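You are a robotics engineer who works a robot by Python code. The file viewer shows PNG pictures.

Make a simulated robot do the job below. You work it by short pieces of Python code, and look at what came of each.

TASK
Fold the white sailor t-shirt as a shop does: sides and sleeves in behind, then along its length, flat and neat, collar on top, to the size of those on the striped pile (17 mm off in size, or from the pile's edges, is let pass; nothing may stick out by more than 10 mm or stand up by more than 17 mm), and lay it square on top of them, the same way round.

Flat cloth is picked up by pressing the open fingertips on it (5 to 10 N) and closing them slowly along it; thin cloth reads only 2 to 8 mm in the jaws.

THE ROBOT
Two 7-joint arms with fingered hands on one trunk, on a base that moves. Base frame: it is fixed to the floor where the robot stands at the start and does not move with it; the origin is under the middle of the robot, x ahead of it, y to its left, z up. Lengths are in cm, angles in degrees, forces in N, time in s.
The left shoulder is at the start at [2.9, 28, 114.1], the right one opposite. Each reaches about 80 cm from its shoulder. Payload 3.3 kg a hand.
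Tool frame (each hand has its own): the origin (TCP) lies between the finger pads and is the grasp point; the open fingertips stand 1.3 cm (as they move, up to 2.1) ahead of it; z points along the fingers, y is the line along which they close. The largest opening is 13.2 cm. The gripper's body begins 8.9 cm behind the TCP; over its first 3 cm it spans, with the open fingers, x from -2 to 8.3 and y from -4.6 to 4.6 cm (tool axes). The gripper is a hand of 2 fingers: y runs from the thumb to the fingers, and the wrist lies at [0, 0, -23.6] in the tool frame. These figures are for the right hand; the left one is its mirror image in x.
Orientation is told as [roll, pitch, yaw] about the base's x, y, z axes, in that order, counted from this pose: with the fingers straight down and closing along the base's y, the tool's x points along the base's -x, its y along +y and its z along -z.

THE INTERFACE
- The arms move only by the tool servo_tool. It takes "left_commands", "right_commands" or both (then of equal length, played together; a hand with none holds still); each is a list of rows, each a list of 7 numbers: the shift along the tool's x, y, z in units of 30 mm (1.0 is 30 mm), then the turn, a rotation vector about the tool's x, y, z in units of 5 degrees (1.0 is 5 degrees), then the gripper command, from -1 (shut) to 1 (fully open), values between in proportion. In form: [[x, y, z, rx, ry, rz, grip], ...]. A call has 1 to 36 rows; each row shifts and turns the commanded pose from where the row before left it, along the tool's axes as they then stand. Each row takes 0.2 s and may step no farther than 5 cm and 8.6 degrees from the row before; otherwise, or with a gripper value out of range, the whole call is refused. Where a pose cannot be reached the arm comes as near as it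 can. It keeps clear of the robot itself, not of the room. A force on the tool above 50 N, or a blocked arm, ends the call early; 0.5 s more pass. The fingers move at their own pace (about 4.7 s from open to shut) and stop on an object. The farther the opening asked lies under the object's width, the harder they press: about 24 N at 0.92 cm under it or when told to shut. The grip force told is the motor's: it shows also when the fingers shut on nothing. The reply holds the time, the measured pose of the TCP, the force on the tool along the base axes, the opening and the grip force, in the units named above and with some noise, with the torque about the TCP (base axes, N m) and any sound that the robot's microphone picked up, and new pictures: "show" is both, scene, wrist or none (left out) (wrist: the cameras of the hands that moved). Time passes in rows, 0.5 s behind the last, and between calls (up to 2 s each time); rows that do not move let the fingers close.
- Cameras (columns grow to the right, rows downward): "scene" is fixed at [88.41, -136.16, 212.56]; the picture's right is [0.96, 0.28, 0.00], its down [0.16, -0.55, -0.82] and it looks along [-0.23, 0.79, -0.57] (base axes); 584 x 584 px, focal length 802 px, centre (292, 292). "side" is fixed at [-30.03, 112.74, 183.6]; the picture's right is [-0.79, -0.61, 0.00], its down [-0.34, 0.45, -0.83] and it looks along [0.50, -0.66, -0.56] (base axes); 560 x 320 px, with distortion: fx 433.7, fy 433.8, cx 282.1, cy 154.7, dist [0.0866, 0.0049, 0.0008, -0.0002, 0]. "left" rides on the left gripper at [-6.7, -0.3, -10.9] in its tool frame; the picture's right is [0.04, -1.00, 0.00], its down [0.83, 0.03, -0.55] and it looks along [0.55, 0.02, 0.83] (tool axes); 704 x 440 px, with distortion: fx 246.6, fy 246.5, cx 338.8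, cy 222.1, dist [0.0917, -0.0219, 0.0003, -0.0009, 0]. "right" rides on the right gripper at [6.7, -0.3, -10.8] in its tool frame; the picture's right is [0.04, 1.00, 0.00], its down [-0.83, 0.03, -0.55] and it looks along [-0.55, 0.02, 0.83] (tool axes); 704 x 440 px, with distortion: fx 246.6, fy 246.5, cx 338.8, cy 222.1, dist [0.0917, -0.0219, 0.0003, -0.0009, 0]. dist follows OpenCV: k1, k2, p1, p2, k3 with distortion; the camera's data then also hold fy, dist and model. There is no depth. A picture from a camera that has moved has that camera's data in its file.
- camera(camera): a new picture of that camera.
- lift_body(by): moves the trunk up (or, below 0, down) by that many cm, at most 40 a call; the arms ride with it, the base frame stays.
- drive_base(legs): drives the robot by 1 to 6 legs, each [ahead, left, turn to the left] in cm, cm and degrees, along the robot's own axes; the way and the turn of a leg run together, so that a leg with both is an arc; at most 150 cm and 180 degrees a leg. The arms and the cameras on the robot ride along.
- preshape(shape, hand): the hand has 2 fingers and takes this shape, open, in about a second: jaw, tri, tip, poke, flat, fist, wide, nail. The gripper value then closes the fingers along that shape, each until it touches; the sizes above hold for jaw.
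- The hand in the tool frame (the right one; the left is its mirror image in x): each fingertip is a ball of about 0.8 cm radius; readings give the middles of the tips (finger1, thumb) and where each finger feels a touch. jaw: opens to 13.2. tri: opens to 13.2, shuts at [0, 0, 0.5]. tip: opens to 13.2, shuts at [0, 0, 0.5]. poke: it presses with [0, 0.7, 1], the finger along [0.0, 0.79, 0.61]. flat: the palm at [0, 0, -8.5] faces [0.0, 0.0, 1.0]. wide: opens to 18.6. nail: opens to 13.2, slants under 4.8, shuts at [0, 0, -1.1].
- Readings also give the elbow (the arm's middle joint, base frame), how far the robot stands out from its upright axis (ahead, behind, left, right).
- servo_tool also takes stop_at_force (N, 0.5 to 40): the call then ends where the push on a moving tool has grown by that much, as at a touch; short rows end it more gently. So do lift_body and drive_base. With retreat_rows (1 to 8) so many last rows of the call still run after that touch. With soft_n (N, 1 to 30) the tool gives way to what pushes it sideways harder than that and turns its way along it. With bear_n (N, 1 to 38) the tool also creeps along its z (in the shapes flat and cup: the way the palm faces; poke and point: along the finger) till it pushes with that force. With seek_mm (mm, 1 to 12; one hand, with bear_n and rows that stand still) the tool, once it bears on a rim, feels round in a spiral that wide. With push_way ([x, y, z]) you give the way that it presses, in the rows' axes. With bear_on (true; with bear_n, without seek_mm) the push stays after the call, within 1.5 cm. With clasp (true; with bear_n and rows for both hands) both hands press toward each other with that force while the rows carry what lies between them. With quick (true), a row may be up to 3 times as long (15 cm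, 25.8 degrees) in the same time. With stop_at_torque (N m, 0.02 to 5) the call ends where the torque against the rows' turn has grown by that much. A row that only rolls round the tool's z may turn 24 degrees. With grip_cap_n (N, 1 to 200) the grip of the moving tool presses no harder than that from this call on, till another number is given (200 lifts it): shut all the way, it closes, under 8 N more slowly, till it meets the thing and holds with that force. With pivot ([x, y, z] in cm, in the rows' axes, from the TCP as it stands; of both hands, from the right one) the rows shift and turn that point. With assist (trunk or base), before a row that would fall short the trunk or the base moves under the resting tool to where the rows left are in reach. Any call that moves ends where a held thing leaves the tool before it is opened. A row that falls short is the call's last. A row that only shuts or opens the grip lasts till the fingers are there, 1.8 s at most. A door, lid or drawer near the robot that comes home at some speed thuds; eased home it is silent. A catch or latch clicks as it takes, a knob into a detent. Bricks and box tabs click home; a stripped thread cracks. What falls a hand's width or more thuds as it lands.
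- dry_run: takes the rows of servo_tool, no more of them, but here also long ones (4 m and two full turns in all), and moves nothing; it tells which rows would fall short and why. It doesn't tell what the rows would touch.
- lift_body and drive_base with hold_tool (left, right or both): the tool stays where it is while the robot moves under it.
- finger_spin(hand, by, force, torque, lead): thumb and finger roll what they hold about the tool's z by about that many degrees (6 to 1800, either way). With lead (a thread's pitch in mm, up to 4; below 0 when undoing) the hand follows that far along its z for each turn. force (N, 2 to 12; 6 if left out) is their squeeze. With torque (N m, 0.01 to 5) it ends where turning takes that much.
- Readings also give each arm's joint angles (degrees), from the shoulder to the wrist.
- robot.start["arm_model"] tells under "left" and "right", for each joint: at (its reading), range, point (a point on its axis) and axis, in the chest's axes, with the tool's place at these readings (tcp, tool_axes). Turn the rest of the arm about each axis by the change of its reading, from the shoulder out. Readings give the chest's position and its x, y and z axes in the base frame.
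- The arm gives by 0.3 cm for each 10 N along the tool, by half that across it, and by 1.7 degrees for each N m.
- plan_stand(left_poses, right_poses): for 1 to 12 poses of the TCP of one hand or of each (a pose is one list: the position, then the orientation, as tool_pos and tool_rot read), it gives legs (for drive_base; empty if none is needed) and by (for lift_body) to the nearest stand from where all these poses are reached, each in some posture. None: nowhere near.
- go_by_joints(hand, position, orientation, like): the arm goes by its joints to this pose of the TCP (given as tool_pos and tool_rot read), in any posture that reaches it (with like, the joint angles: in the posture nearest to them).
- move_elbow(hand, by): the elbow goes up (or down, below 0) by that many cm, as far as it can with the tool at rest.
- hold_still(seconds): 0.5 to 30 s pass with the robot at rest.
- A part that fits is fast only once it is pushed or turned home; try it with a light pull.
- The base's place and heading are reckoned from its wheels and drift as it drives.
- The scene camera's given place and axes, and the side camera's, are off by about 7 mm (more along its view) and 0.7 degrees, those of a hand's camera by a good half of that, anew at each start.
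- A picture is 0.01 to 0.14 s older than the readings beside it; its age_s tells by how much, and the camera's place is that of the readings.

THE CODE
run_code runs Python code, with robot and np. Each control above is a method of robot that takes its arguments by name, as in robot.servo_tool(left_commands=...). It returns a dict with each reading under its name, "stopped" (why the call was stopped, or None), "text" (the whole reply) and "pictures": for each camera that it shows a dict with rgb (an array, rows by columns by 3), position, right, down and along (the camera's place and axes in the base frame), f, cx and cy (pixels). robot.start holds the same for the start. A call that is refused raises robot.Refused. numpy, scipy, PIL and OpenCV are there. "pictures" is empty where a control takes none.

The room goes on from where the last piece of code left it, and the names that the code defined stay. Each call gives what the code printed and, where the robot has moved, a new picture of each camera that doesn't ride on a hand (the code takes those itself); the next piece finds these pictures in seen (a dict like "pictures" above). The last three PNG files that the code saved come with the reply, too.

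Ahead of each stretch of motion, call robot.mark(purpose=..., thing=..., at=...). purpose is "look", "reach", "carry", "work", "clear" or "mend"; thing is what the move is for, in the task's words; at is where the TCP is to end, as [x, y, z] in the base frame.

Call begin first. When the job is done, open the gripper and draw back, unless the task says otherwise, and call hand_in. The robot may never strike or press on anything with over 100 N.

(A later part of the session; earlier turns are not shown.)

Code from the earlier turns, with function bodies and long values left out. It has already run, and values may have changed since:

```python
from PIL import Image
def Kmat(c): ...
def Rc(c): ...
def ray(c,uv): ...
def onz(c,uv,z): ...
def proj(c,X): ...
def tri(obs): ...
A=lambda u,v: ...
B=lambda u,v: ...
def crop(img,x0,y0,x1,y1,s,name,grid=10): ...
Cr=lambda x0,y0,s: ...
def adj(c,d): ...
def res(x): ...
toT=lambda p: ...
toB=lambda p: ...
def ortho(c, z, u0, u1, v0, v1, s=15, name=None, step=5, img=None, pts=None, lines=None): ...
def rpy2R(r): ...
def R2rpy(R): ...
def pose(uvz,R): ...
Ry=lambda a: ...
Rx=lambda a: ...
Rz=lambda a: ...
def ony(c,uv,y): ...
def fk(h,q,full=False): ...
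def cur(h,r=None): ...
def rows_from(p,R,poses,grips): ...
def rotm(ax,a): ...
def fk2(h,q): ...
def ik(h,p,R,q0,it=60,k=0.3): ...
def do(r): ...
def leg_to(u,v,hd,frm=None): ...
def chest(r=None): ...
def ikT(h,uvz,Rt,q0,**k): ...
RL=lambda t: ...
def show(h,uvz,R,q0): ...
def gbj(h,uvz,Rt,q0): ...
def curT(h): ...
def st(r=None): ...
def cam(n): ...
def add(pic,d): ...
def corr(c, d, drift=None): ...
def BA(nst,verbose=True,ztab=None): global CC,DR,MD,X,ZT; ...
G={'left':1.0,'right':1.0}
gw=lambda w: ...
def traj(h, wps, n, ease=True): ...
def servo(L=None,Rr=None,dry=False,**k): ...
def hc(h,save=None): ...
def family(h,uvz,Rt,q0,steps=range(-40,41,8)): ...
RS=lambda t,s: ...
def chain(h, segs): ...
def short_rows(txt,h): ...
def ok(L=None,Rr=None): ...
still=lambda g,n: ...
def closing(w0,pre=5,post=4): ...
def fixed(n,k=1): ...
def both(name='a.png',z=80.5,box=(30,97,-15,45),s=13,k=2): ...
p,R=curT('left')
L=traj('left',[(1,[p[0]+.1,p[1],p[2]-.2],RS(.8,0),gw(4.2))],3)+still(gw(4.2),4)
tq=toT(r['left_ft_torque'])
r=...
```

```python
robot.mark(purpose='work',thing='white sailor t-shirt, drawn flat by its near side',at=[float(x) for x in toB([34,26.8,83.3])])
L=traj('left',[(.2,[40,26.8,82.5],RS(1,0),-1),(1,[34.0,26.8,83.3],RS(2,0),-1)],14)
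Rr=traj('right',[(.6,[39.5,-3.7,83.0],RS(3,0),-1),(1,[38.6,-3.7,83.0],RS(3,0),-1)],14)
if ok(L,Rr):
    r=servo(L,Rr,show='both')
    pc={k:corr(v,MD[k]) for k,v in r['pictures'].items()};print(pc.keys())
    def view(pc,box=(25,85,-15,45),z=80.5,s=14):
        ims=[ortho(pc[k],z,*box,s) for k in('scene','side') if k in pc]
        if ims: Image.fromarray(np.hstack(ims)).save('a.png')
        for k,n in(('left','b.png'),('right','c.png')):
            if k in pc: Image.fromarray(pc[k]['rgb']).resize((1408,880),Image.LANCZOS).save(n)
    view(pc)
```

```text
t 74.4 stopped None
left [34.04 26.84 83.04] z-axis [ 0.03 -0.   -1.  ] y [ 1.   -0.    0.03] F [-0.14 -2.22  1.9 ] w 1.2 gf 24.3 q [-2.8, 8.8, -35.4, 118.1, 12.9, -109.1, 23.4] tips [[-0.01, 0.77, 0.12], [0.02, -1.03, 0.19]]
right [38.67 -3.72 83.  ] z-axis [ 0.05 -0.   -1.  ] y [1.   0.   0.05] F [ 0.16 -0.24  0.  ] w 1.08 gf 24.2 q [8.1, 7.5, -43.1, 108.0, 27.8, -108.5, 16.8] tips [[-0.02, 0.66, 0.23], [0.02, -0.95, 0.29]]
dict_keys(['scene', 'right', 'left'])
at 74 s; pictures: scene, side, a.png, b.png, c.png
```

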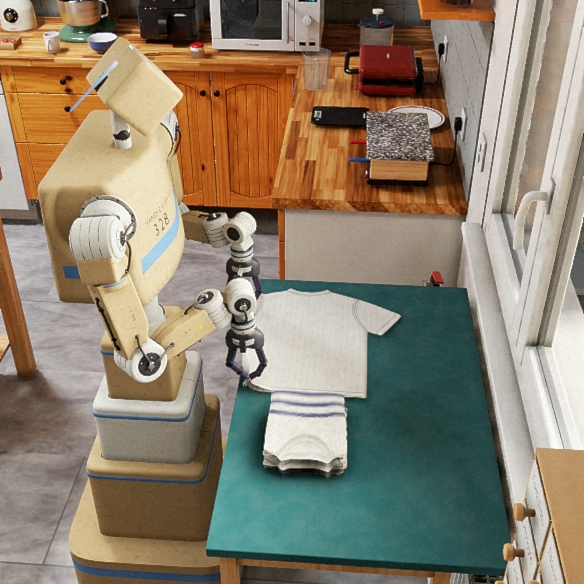

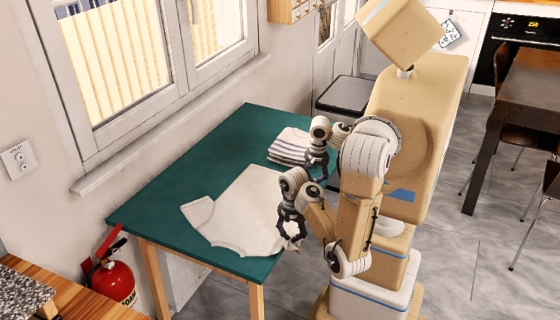

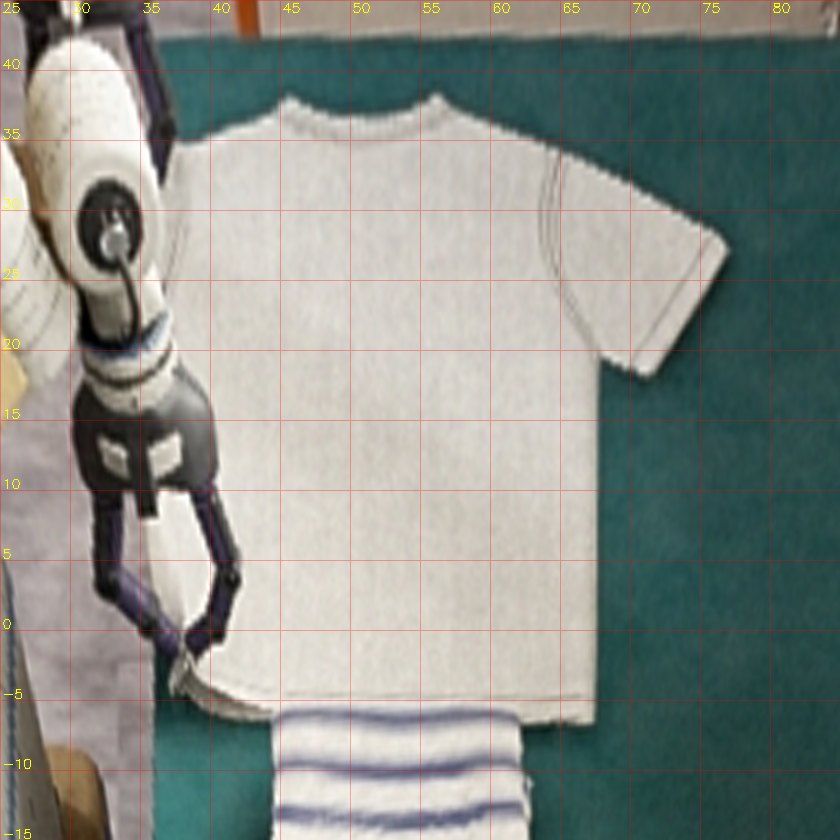

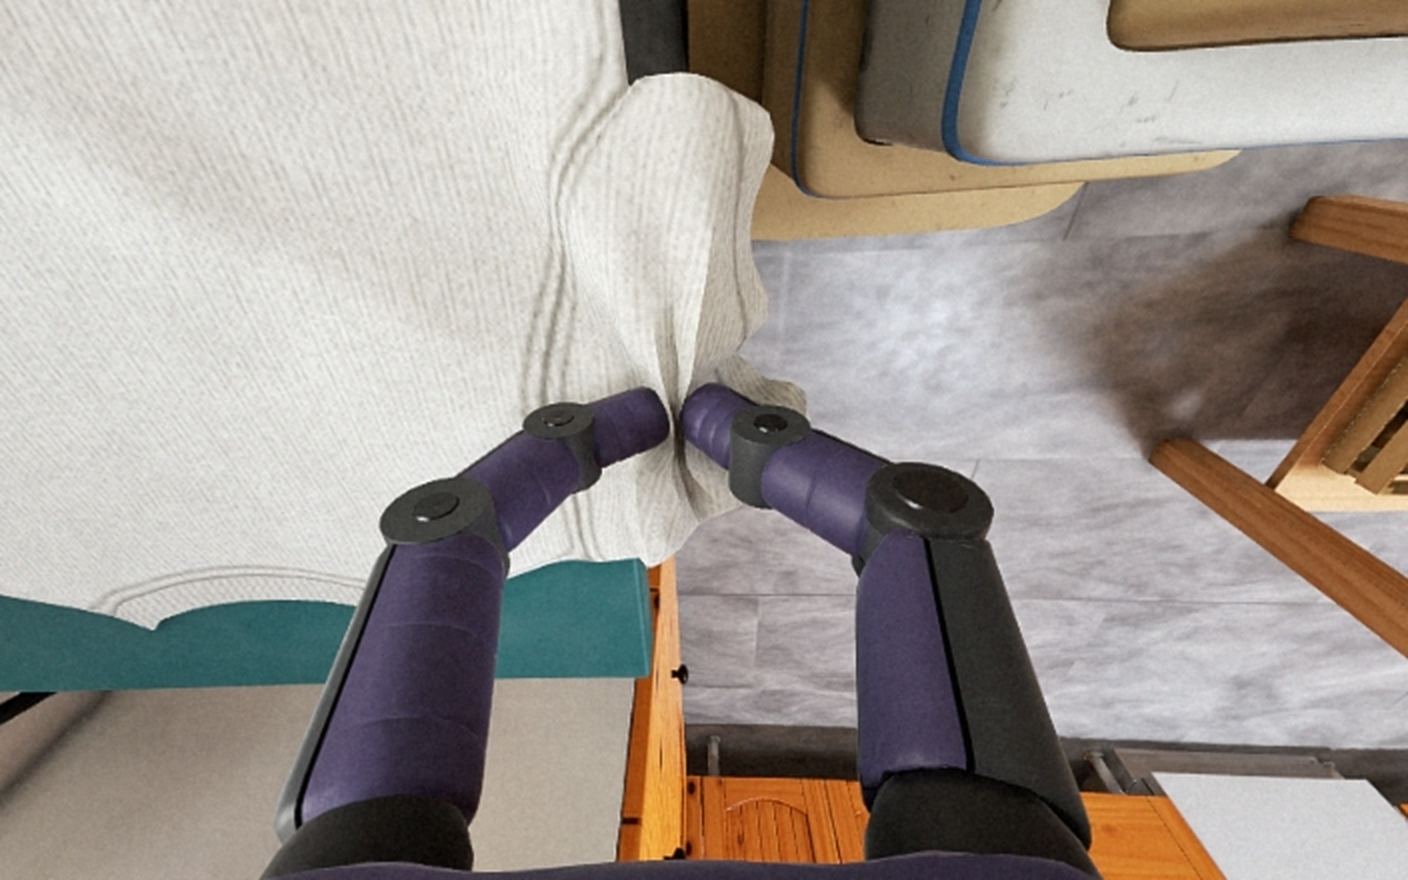

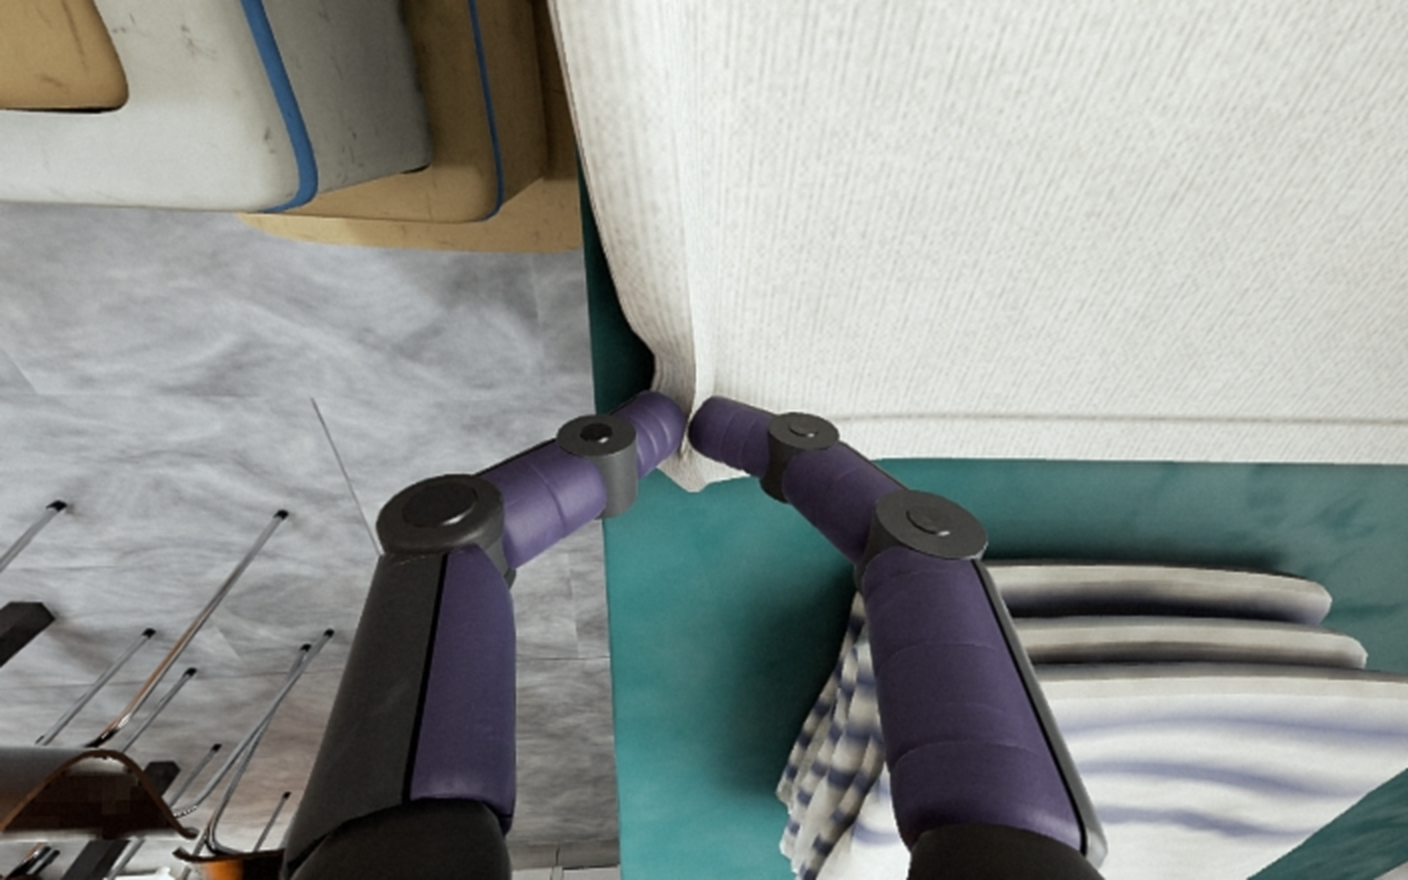

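```python
robot.mark(purpose='work',thing='near side and sleeve of the white sailor t-shirt, folded in',at=[float(x) for x in toB([49.4,26.8,83.8])])
L=traj('left',[(.2,[36.3,26.8,86.4],RS(8,0),-1),(.36,[39.2,26.8,88.2],RS(13,0),-1),(.52,[42.4,26.8,88.9],RS(14,0),-1),(.68,[45.4,26.8,88.0],RS(9,0),-1),(.85,[48.0,26.8,85.8],RS(1,0),-1),(1,[49.4,26.8,83.8],RS(-5,0),-1)],26)
Rr=traj('right',[(.2,[39.7,-3.7,84.3],RS(5,0),-1),(.36,[41.0,-3.7,85.3],RS(7,0),-1),(.52,[42.5,-3.7,85.9],RS(7,0),-1),(.68,[43.8,-3.7,85.5],RS(3,0),-1),(.85,[44.5,-3.7,84.5],RS(-2,0),-1),(1,[44.8,-3.7,83.4],RS(-6,0),-1)],26)
if ok(L,Rr):
    r=servo(L,Rr,show='both')
    pc={k:corr(v,MD[k]) for k,v in r['pictures'].items()};pc['side']=fixed('side');view(pc)
```

```text
t 79.9 stopped None
left [49.41 26.89 83.8 ] z-axis [-0.09  0.   -1.  ] y [ 1.    0.   -0.09] F [-0.33 -1.67  2.3 ] w 1.14 gf 23.8 q [25.4, -6.6, -18.0, 77.5, 10.5, -107.9, 8.6] tips [[-0.01, 0.77, 0.12], [0.02, -1.03, 0.19]]
right [44.82 -3.68 83.41] z-axis [-0.1  0.  -1. ] y [ 1.   0.  -0.1] F [-0.08  0.12  0.  ] w 1.08 gf 24.5 q [19.6, -3.6, -29.5, 86.9, 25.3, -112.0, 5.1] tips [[-0.02, 0.66, 0.23], [0.02, -0.95, 0.29]]
at 80 s; pictures: scene, side, a.png, b.png, c.png
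```

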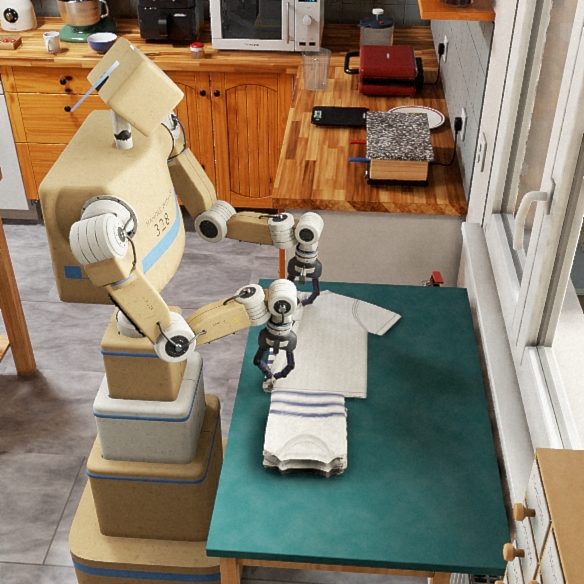

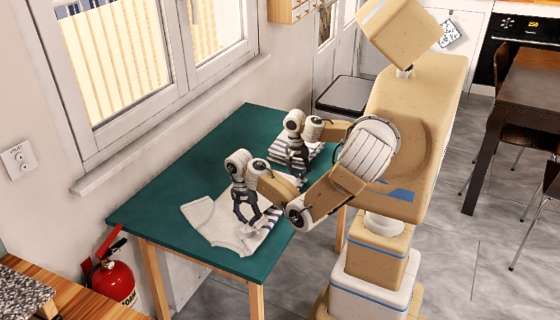

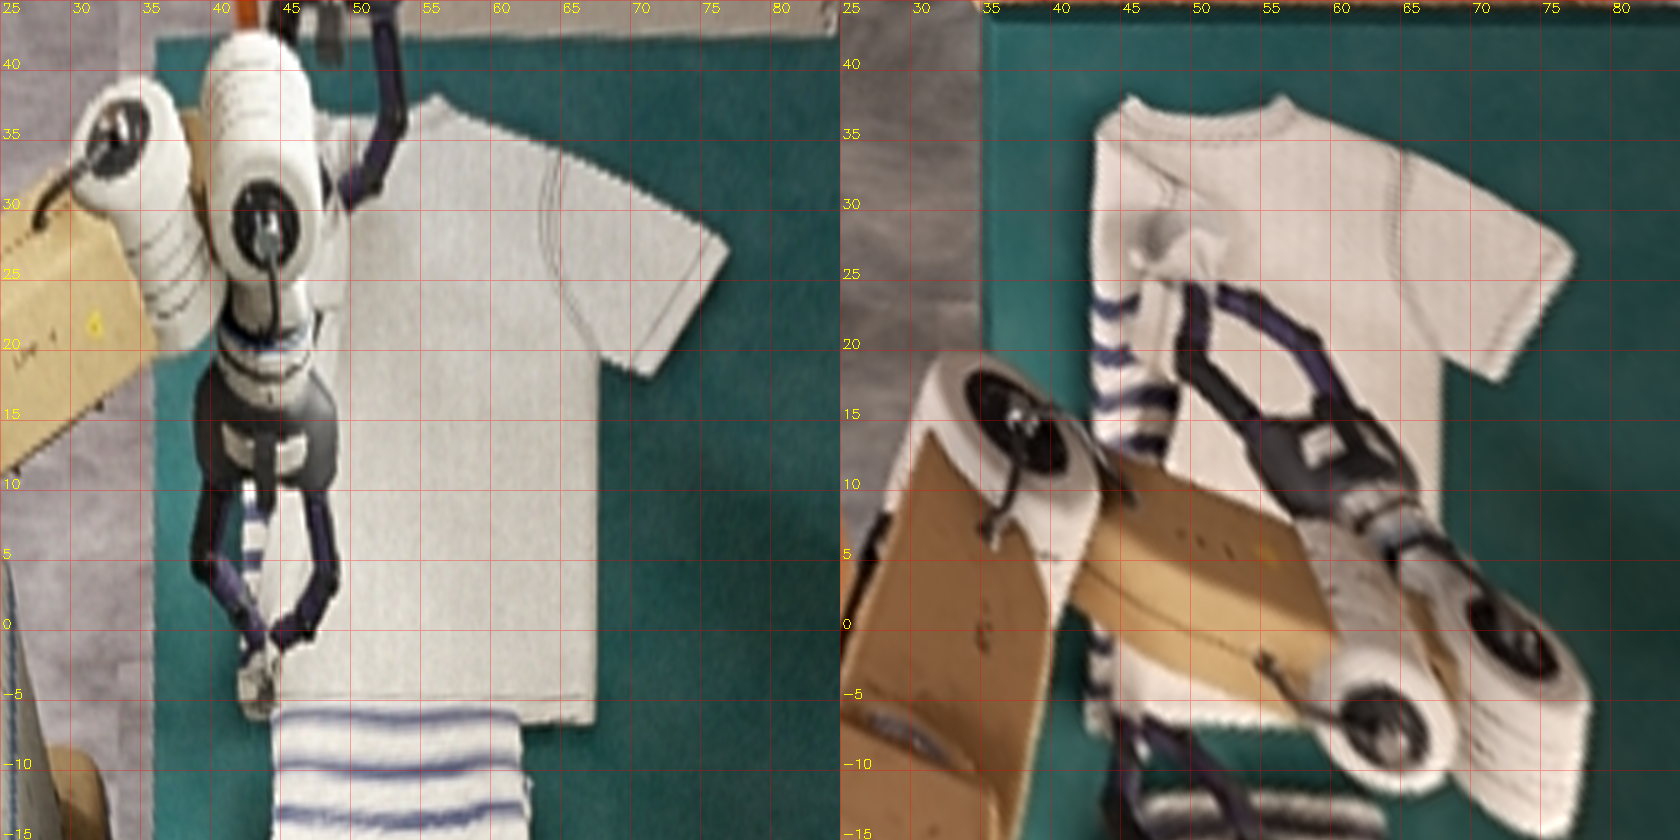

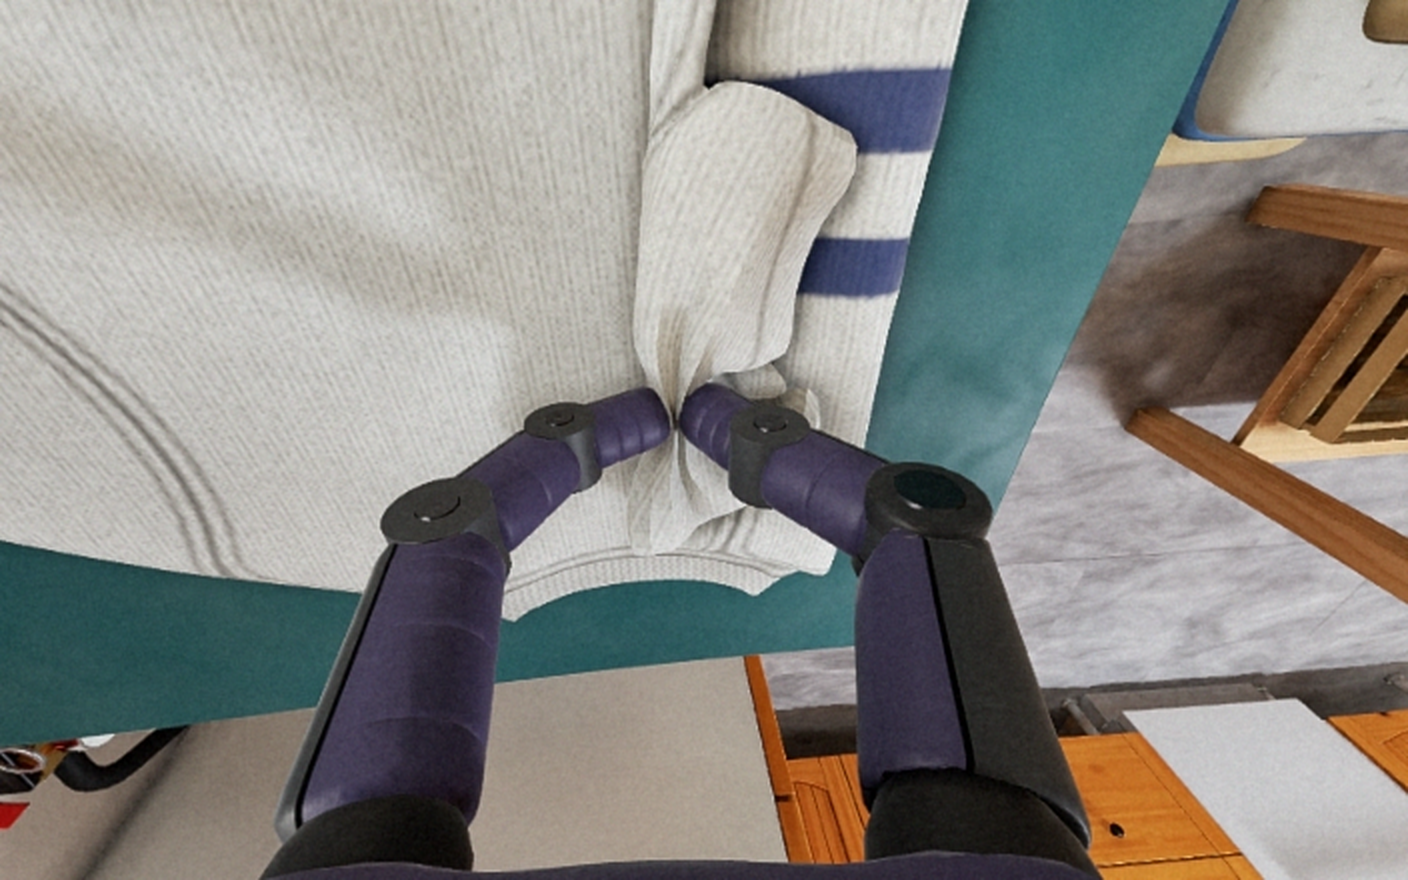

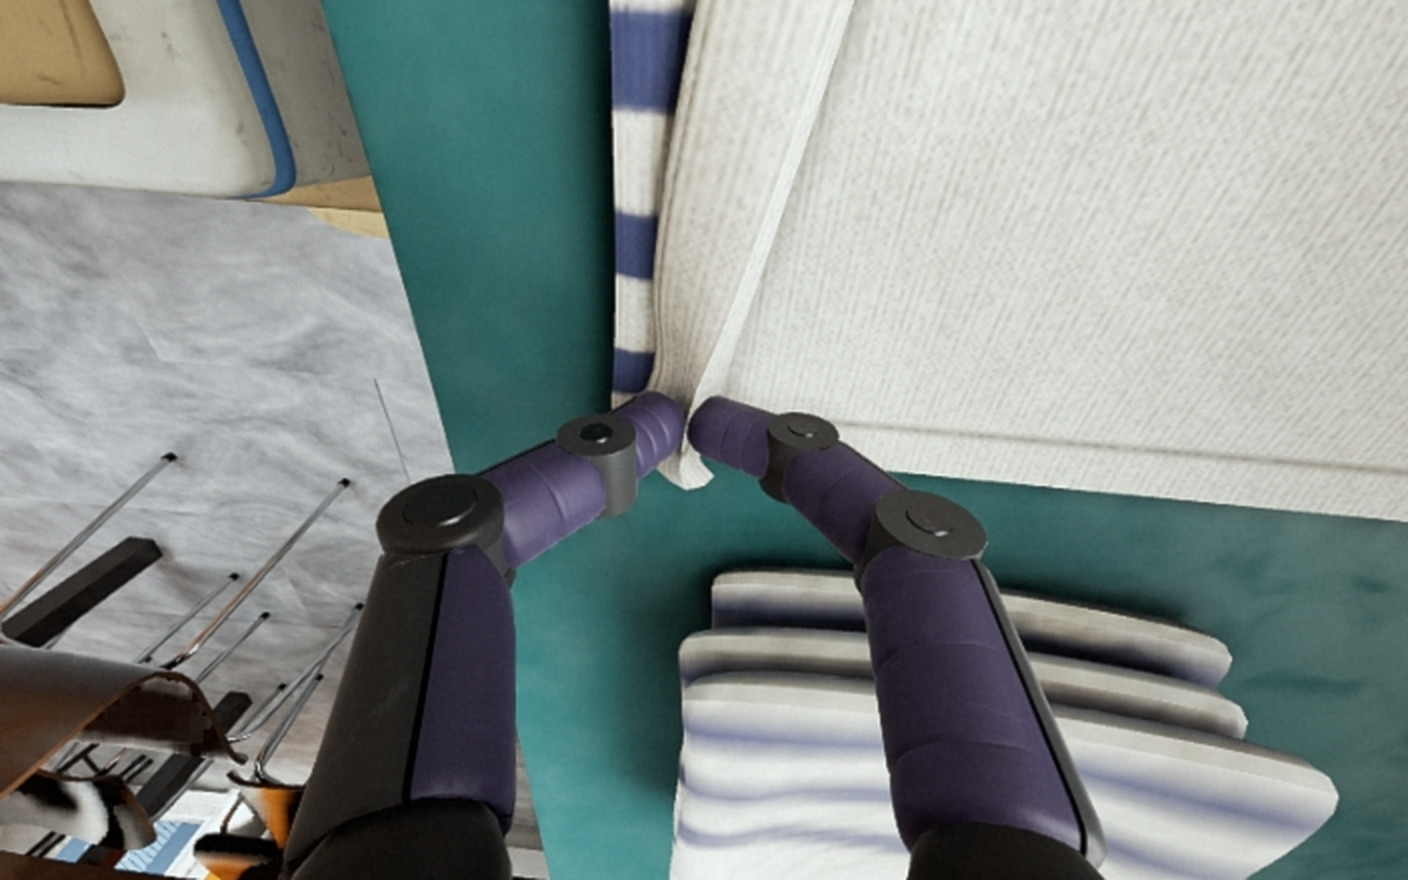

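```python
i1=ortho(pc['left'],80.9,36,60,14,42,28,step=2);i2=ortho(pc['right'],80.9,36,60,-16,12,28,step=2)
Image.fromarray(np.hstack([i1,i2])).save('a.png')
```

```text
at 80 s; pictures: a.png
```

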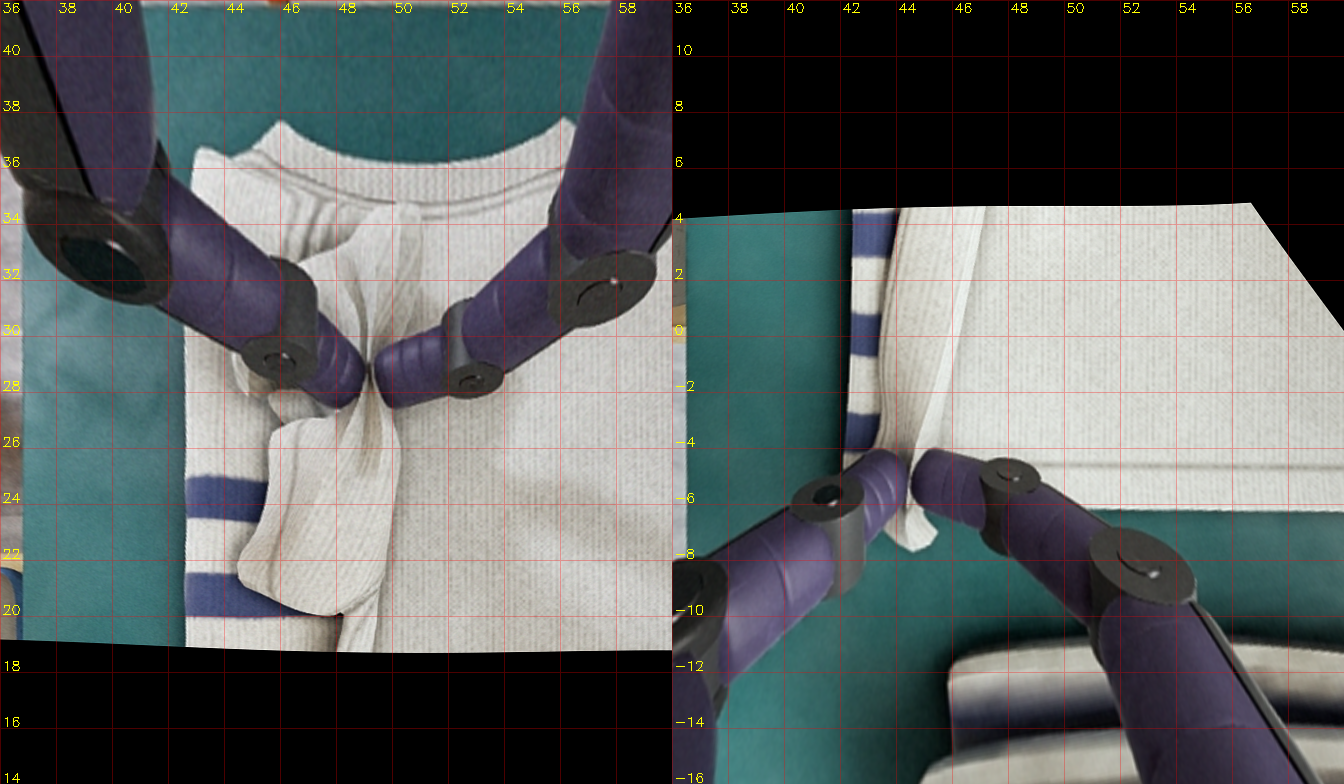

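```python
L=traj('left',[(.4,[48.6,26.8,83.2],RS(-3,0),-1),(.8,[49.0,26.8,83.4],RS(0,0),gw(3.2)),(1,[49.0,26.8,83.5],RS(0,0),gw(3.2))],12,ease=False)
Rr=traj('right',[(.4,[44.7,-3.7,83.0],RS(-3,0),-1),(.8,[45.3,-3.7,82.9],RS(0,0),gw(3.2)),(1,[45.3,-3.7,82.9],RS(0,0),gw(3.2))],12,ease=False)
for rows in(L,Rr):
    for i,row in enumerate(rows): row[6]=-1 if i<5 else gw(3.2)
if ok(L,Rr):
    r=servo(L,Rr,show='both')
    pc={k:corr(v,MD[k]) for k,v in r['pictures'].items()};pc['side']=fixed('side');view(pc)
```

```text
t 82.9 stopped None
left [48.99 26.73 83.52] z-axis [-0. -0. -1.] y [ 1.  0. -0.] F [-0.49 -1.94  2.5 ] w 3.18 gf 0.1 q [21.1, -4.8, -20.7, 84.0, 10.9, -105.4, 10.2] tips [[0.04, 2.44, 0.55], [0.04, -2.55, 0.43]]
right [45.25 -3.7  82.91] z-axis [-0. -0. -1.] y [ 1.  0. -0.] F [ 0.18 -0.14 -0.1 ] w 3.33 gf 0.0 q [16.9, -1.5, -32.3, 90.9, 25.8, -107.3, 7.1] tips [[-0.07, 2.41, 0.5], [0.02, -2.38, 0.35]]
at 83 s; pictures: scene, side, a.png, b.png, c.png
```

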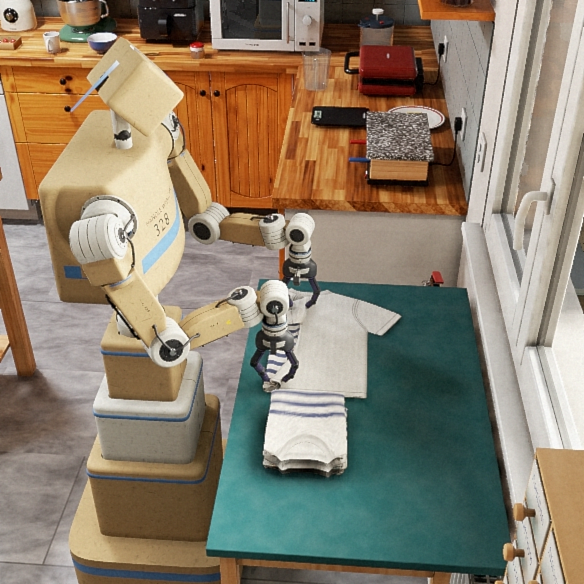

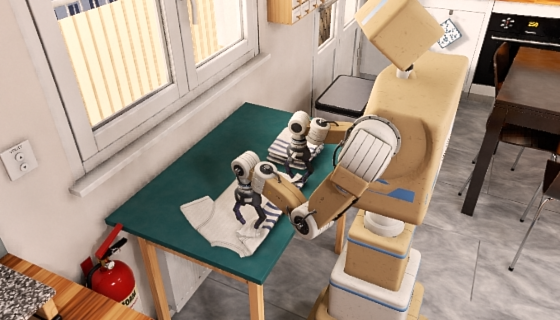

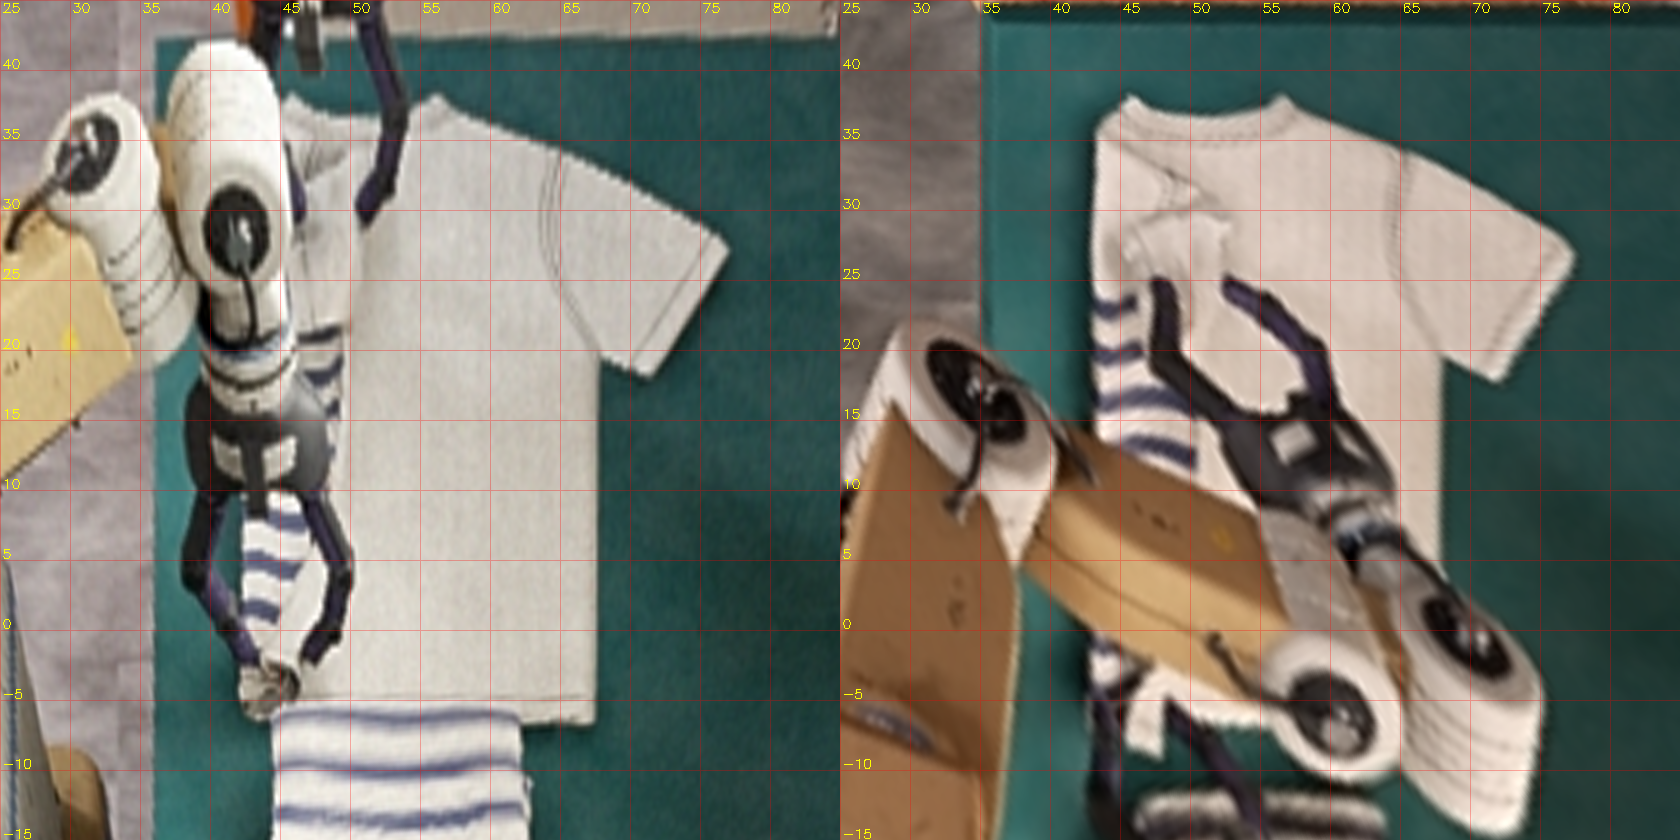

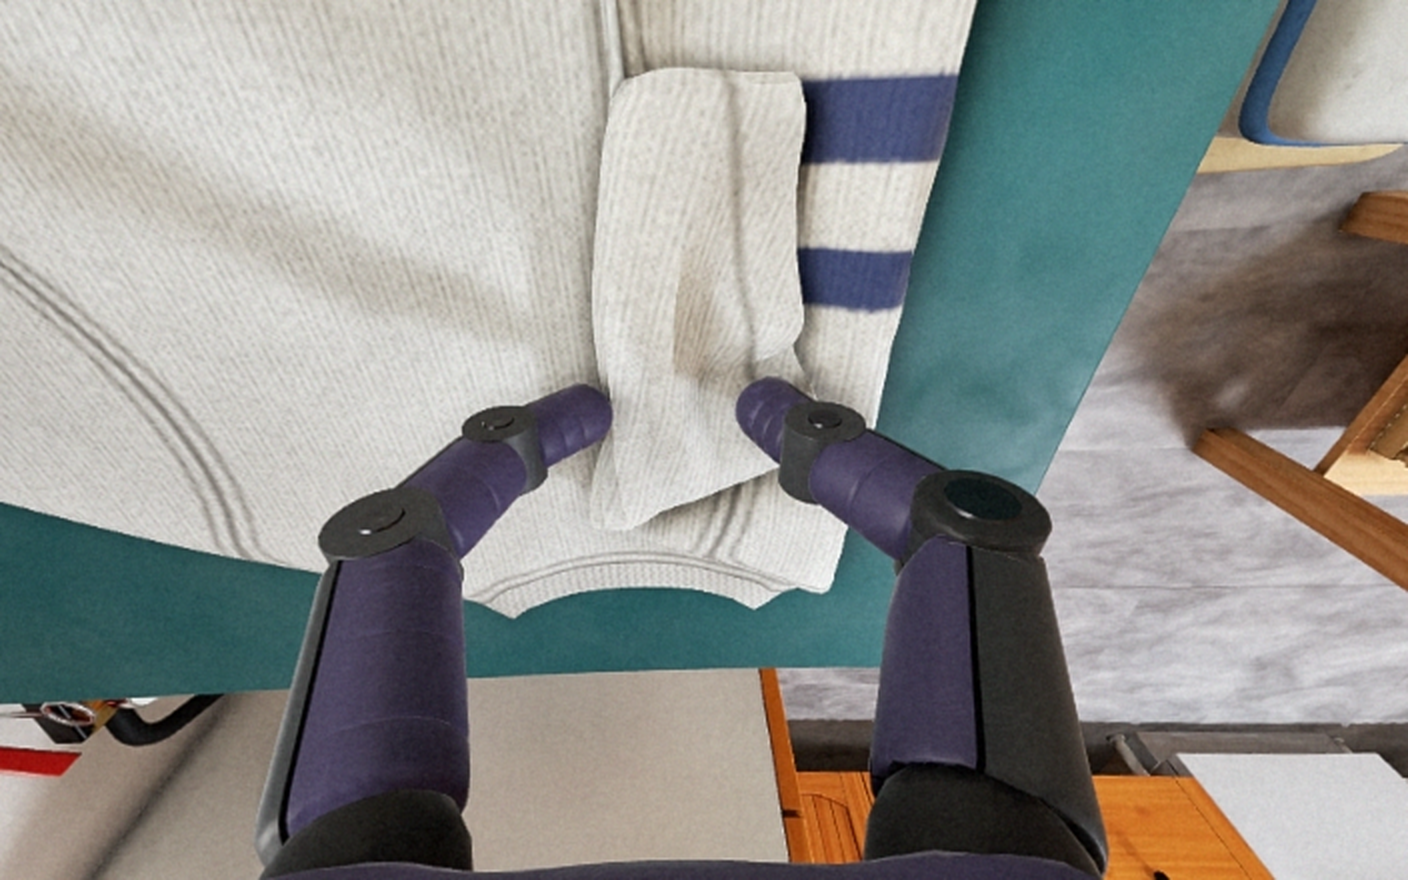

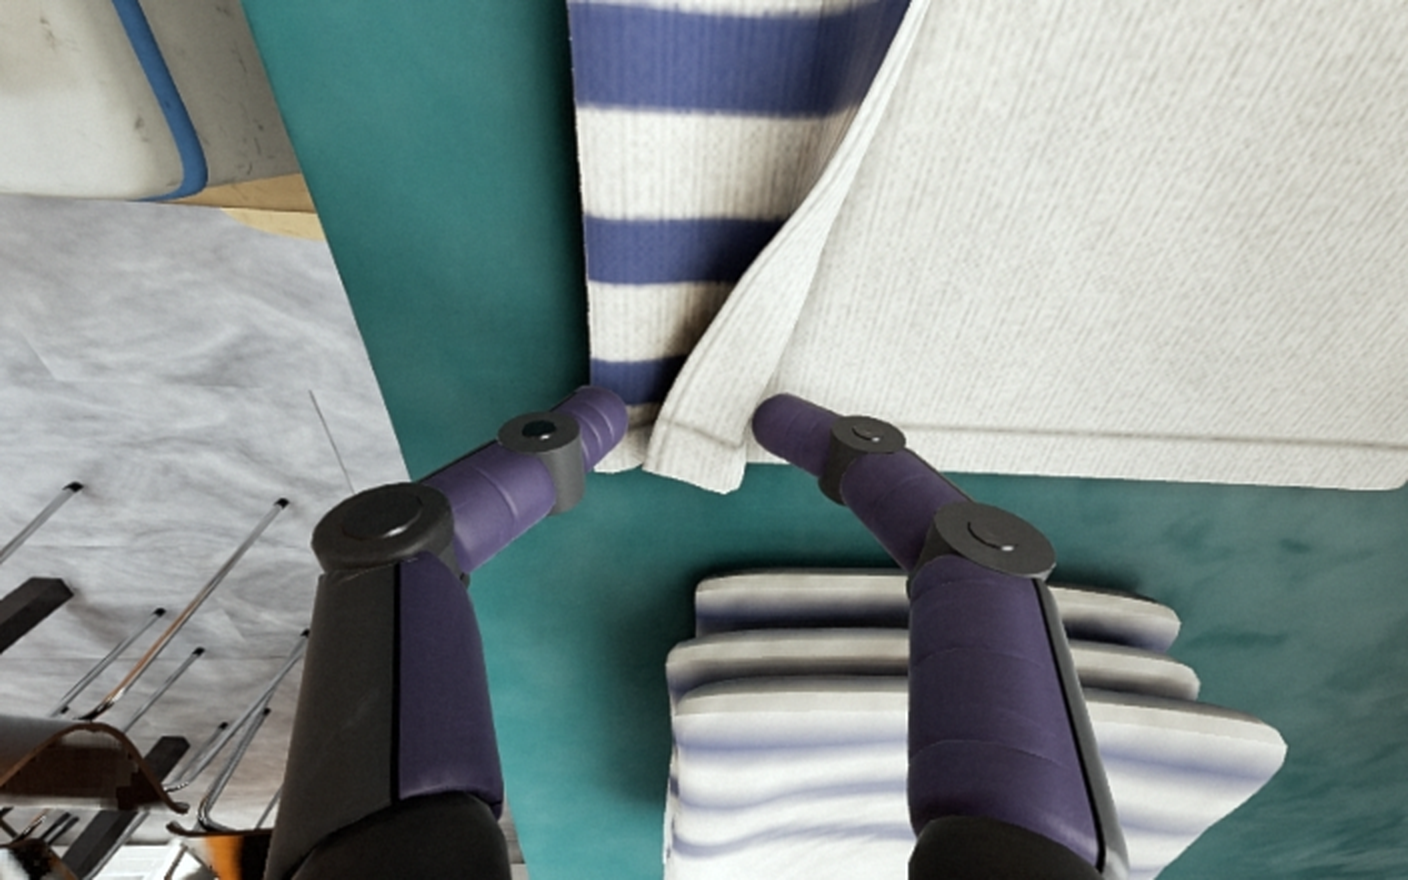

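```python
def tcp_for_tip(tipuvz_bottom,R,w,side):
    # TCP that puts the lowest point of one fingertip (side=+1 finger, -1 thumb) there
    c=np.array(tipuvz_bottom,float)+[0,0,.8]
    return c-R@np.array([0,side*(w/2+.85),0.5])
robot.mark(purpose='work',thing='near sleeve of the white sailor t-shirt, stroked flat',at=[float(x) for x in toB([61,25.5,84])])
w=8;R_=RS(10,0)
L=traj('left',[(.18,tcp_for_tip([45.2,26,83.3],RS(6,0),5.5,-1),RS(6,0),gw(5.5)),(.33,tcp_for_tip([43.6,25.3,82.7],R_,w,-1),R_,gw(w)),(.43,tcp_for_tip([44.3,25.3,81.8],R_,w,-1),R_,gw(w)),(.6,tcp_for_tip([48,25.3,81.35],R_,w,-1),R_,gw(w)),(1,tcp_for_tip([56,25.6,81.3],R_,w,-1),R_,gw(w))],34)
Rr=traj('right',[(.3,[48.2,-3.7,83.1],RS(8,0),gw(5)),(.55,[50.5,-4.2,84.0],RS(10,0),gw(5)),(1,[53,-4.5,88],RS(14,0),gw(3.5))],34)
if ok(L,Rr):
    r=servo(L,Rr,show='both',stop_at_force=6)
    pc={k:corr(v,MD[k]) for k,v in r['pictures'].items()};pc['side']=fixed('side');view(pc)
```

```text
t 91.8 stopped None
left [60.74 25.6  83.48] z-axis [ 0.18  0.   -0.98] y [0.98 0.   0.18] F [ 0.02 -0.41 -0.7 ] w 7.95 gf 0.0 q [37.6, -9.3, -16.3, 55.7, 7.4, -83.7, 11.2] tips [[-0.02, 4.84, 0.44], [-0.01, -4.74, 0.57]]
right [53.02 -4.57 87.94] z-axis [ 0.24  0.   -0.97] y [0.97 0.   0.24] F [ 0.1  -0.02  0.1 ] w 3.51 gf 0.1 q [23.0, 0.2, -32.0, 93.3, 24.8, -101.5, 7.6] tips [[0.04, 2.65, 0.52], [0.01, -2.59, 0.52]]
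at 92 s; pictures: scene, side, a.png, b.png, c.png
```

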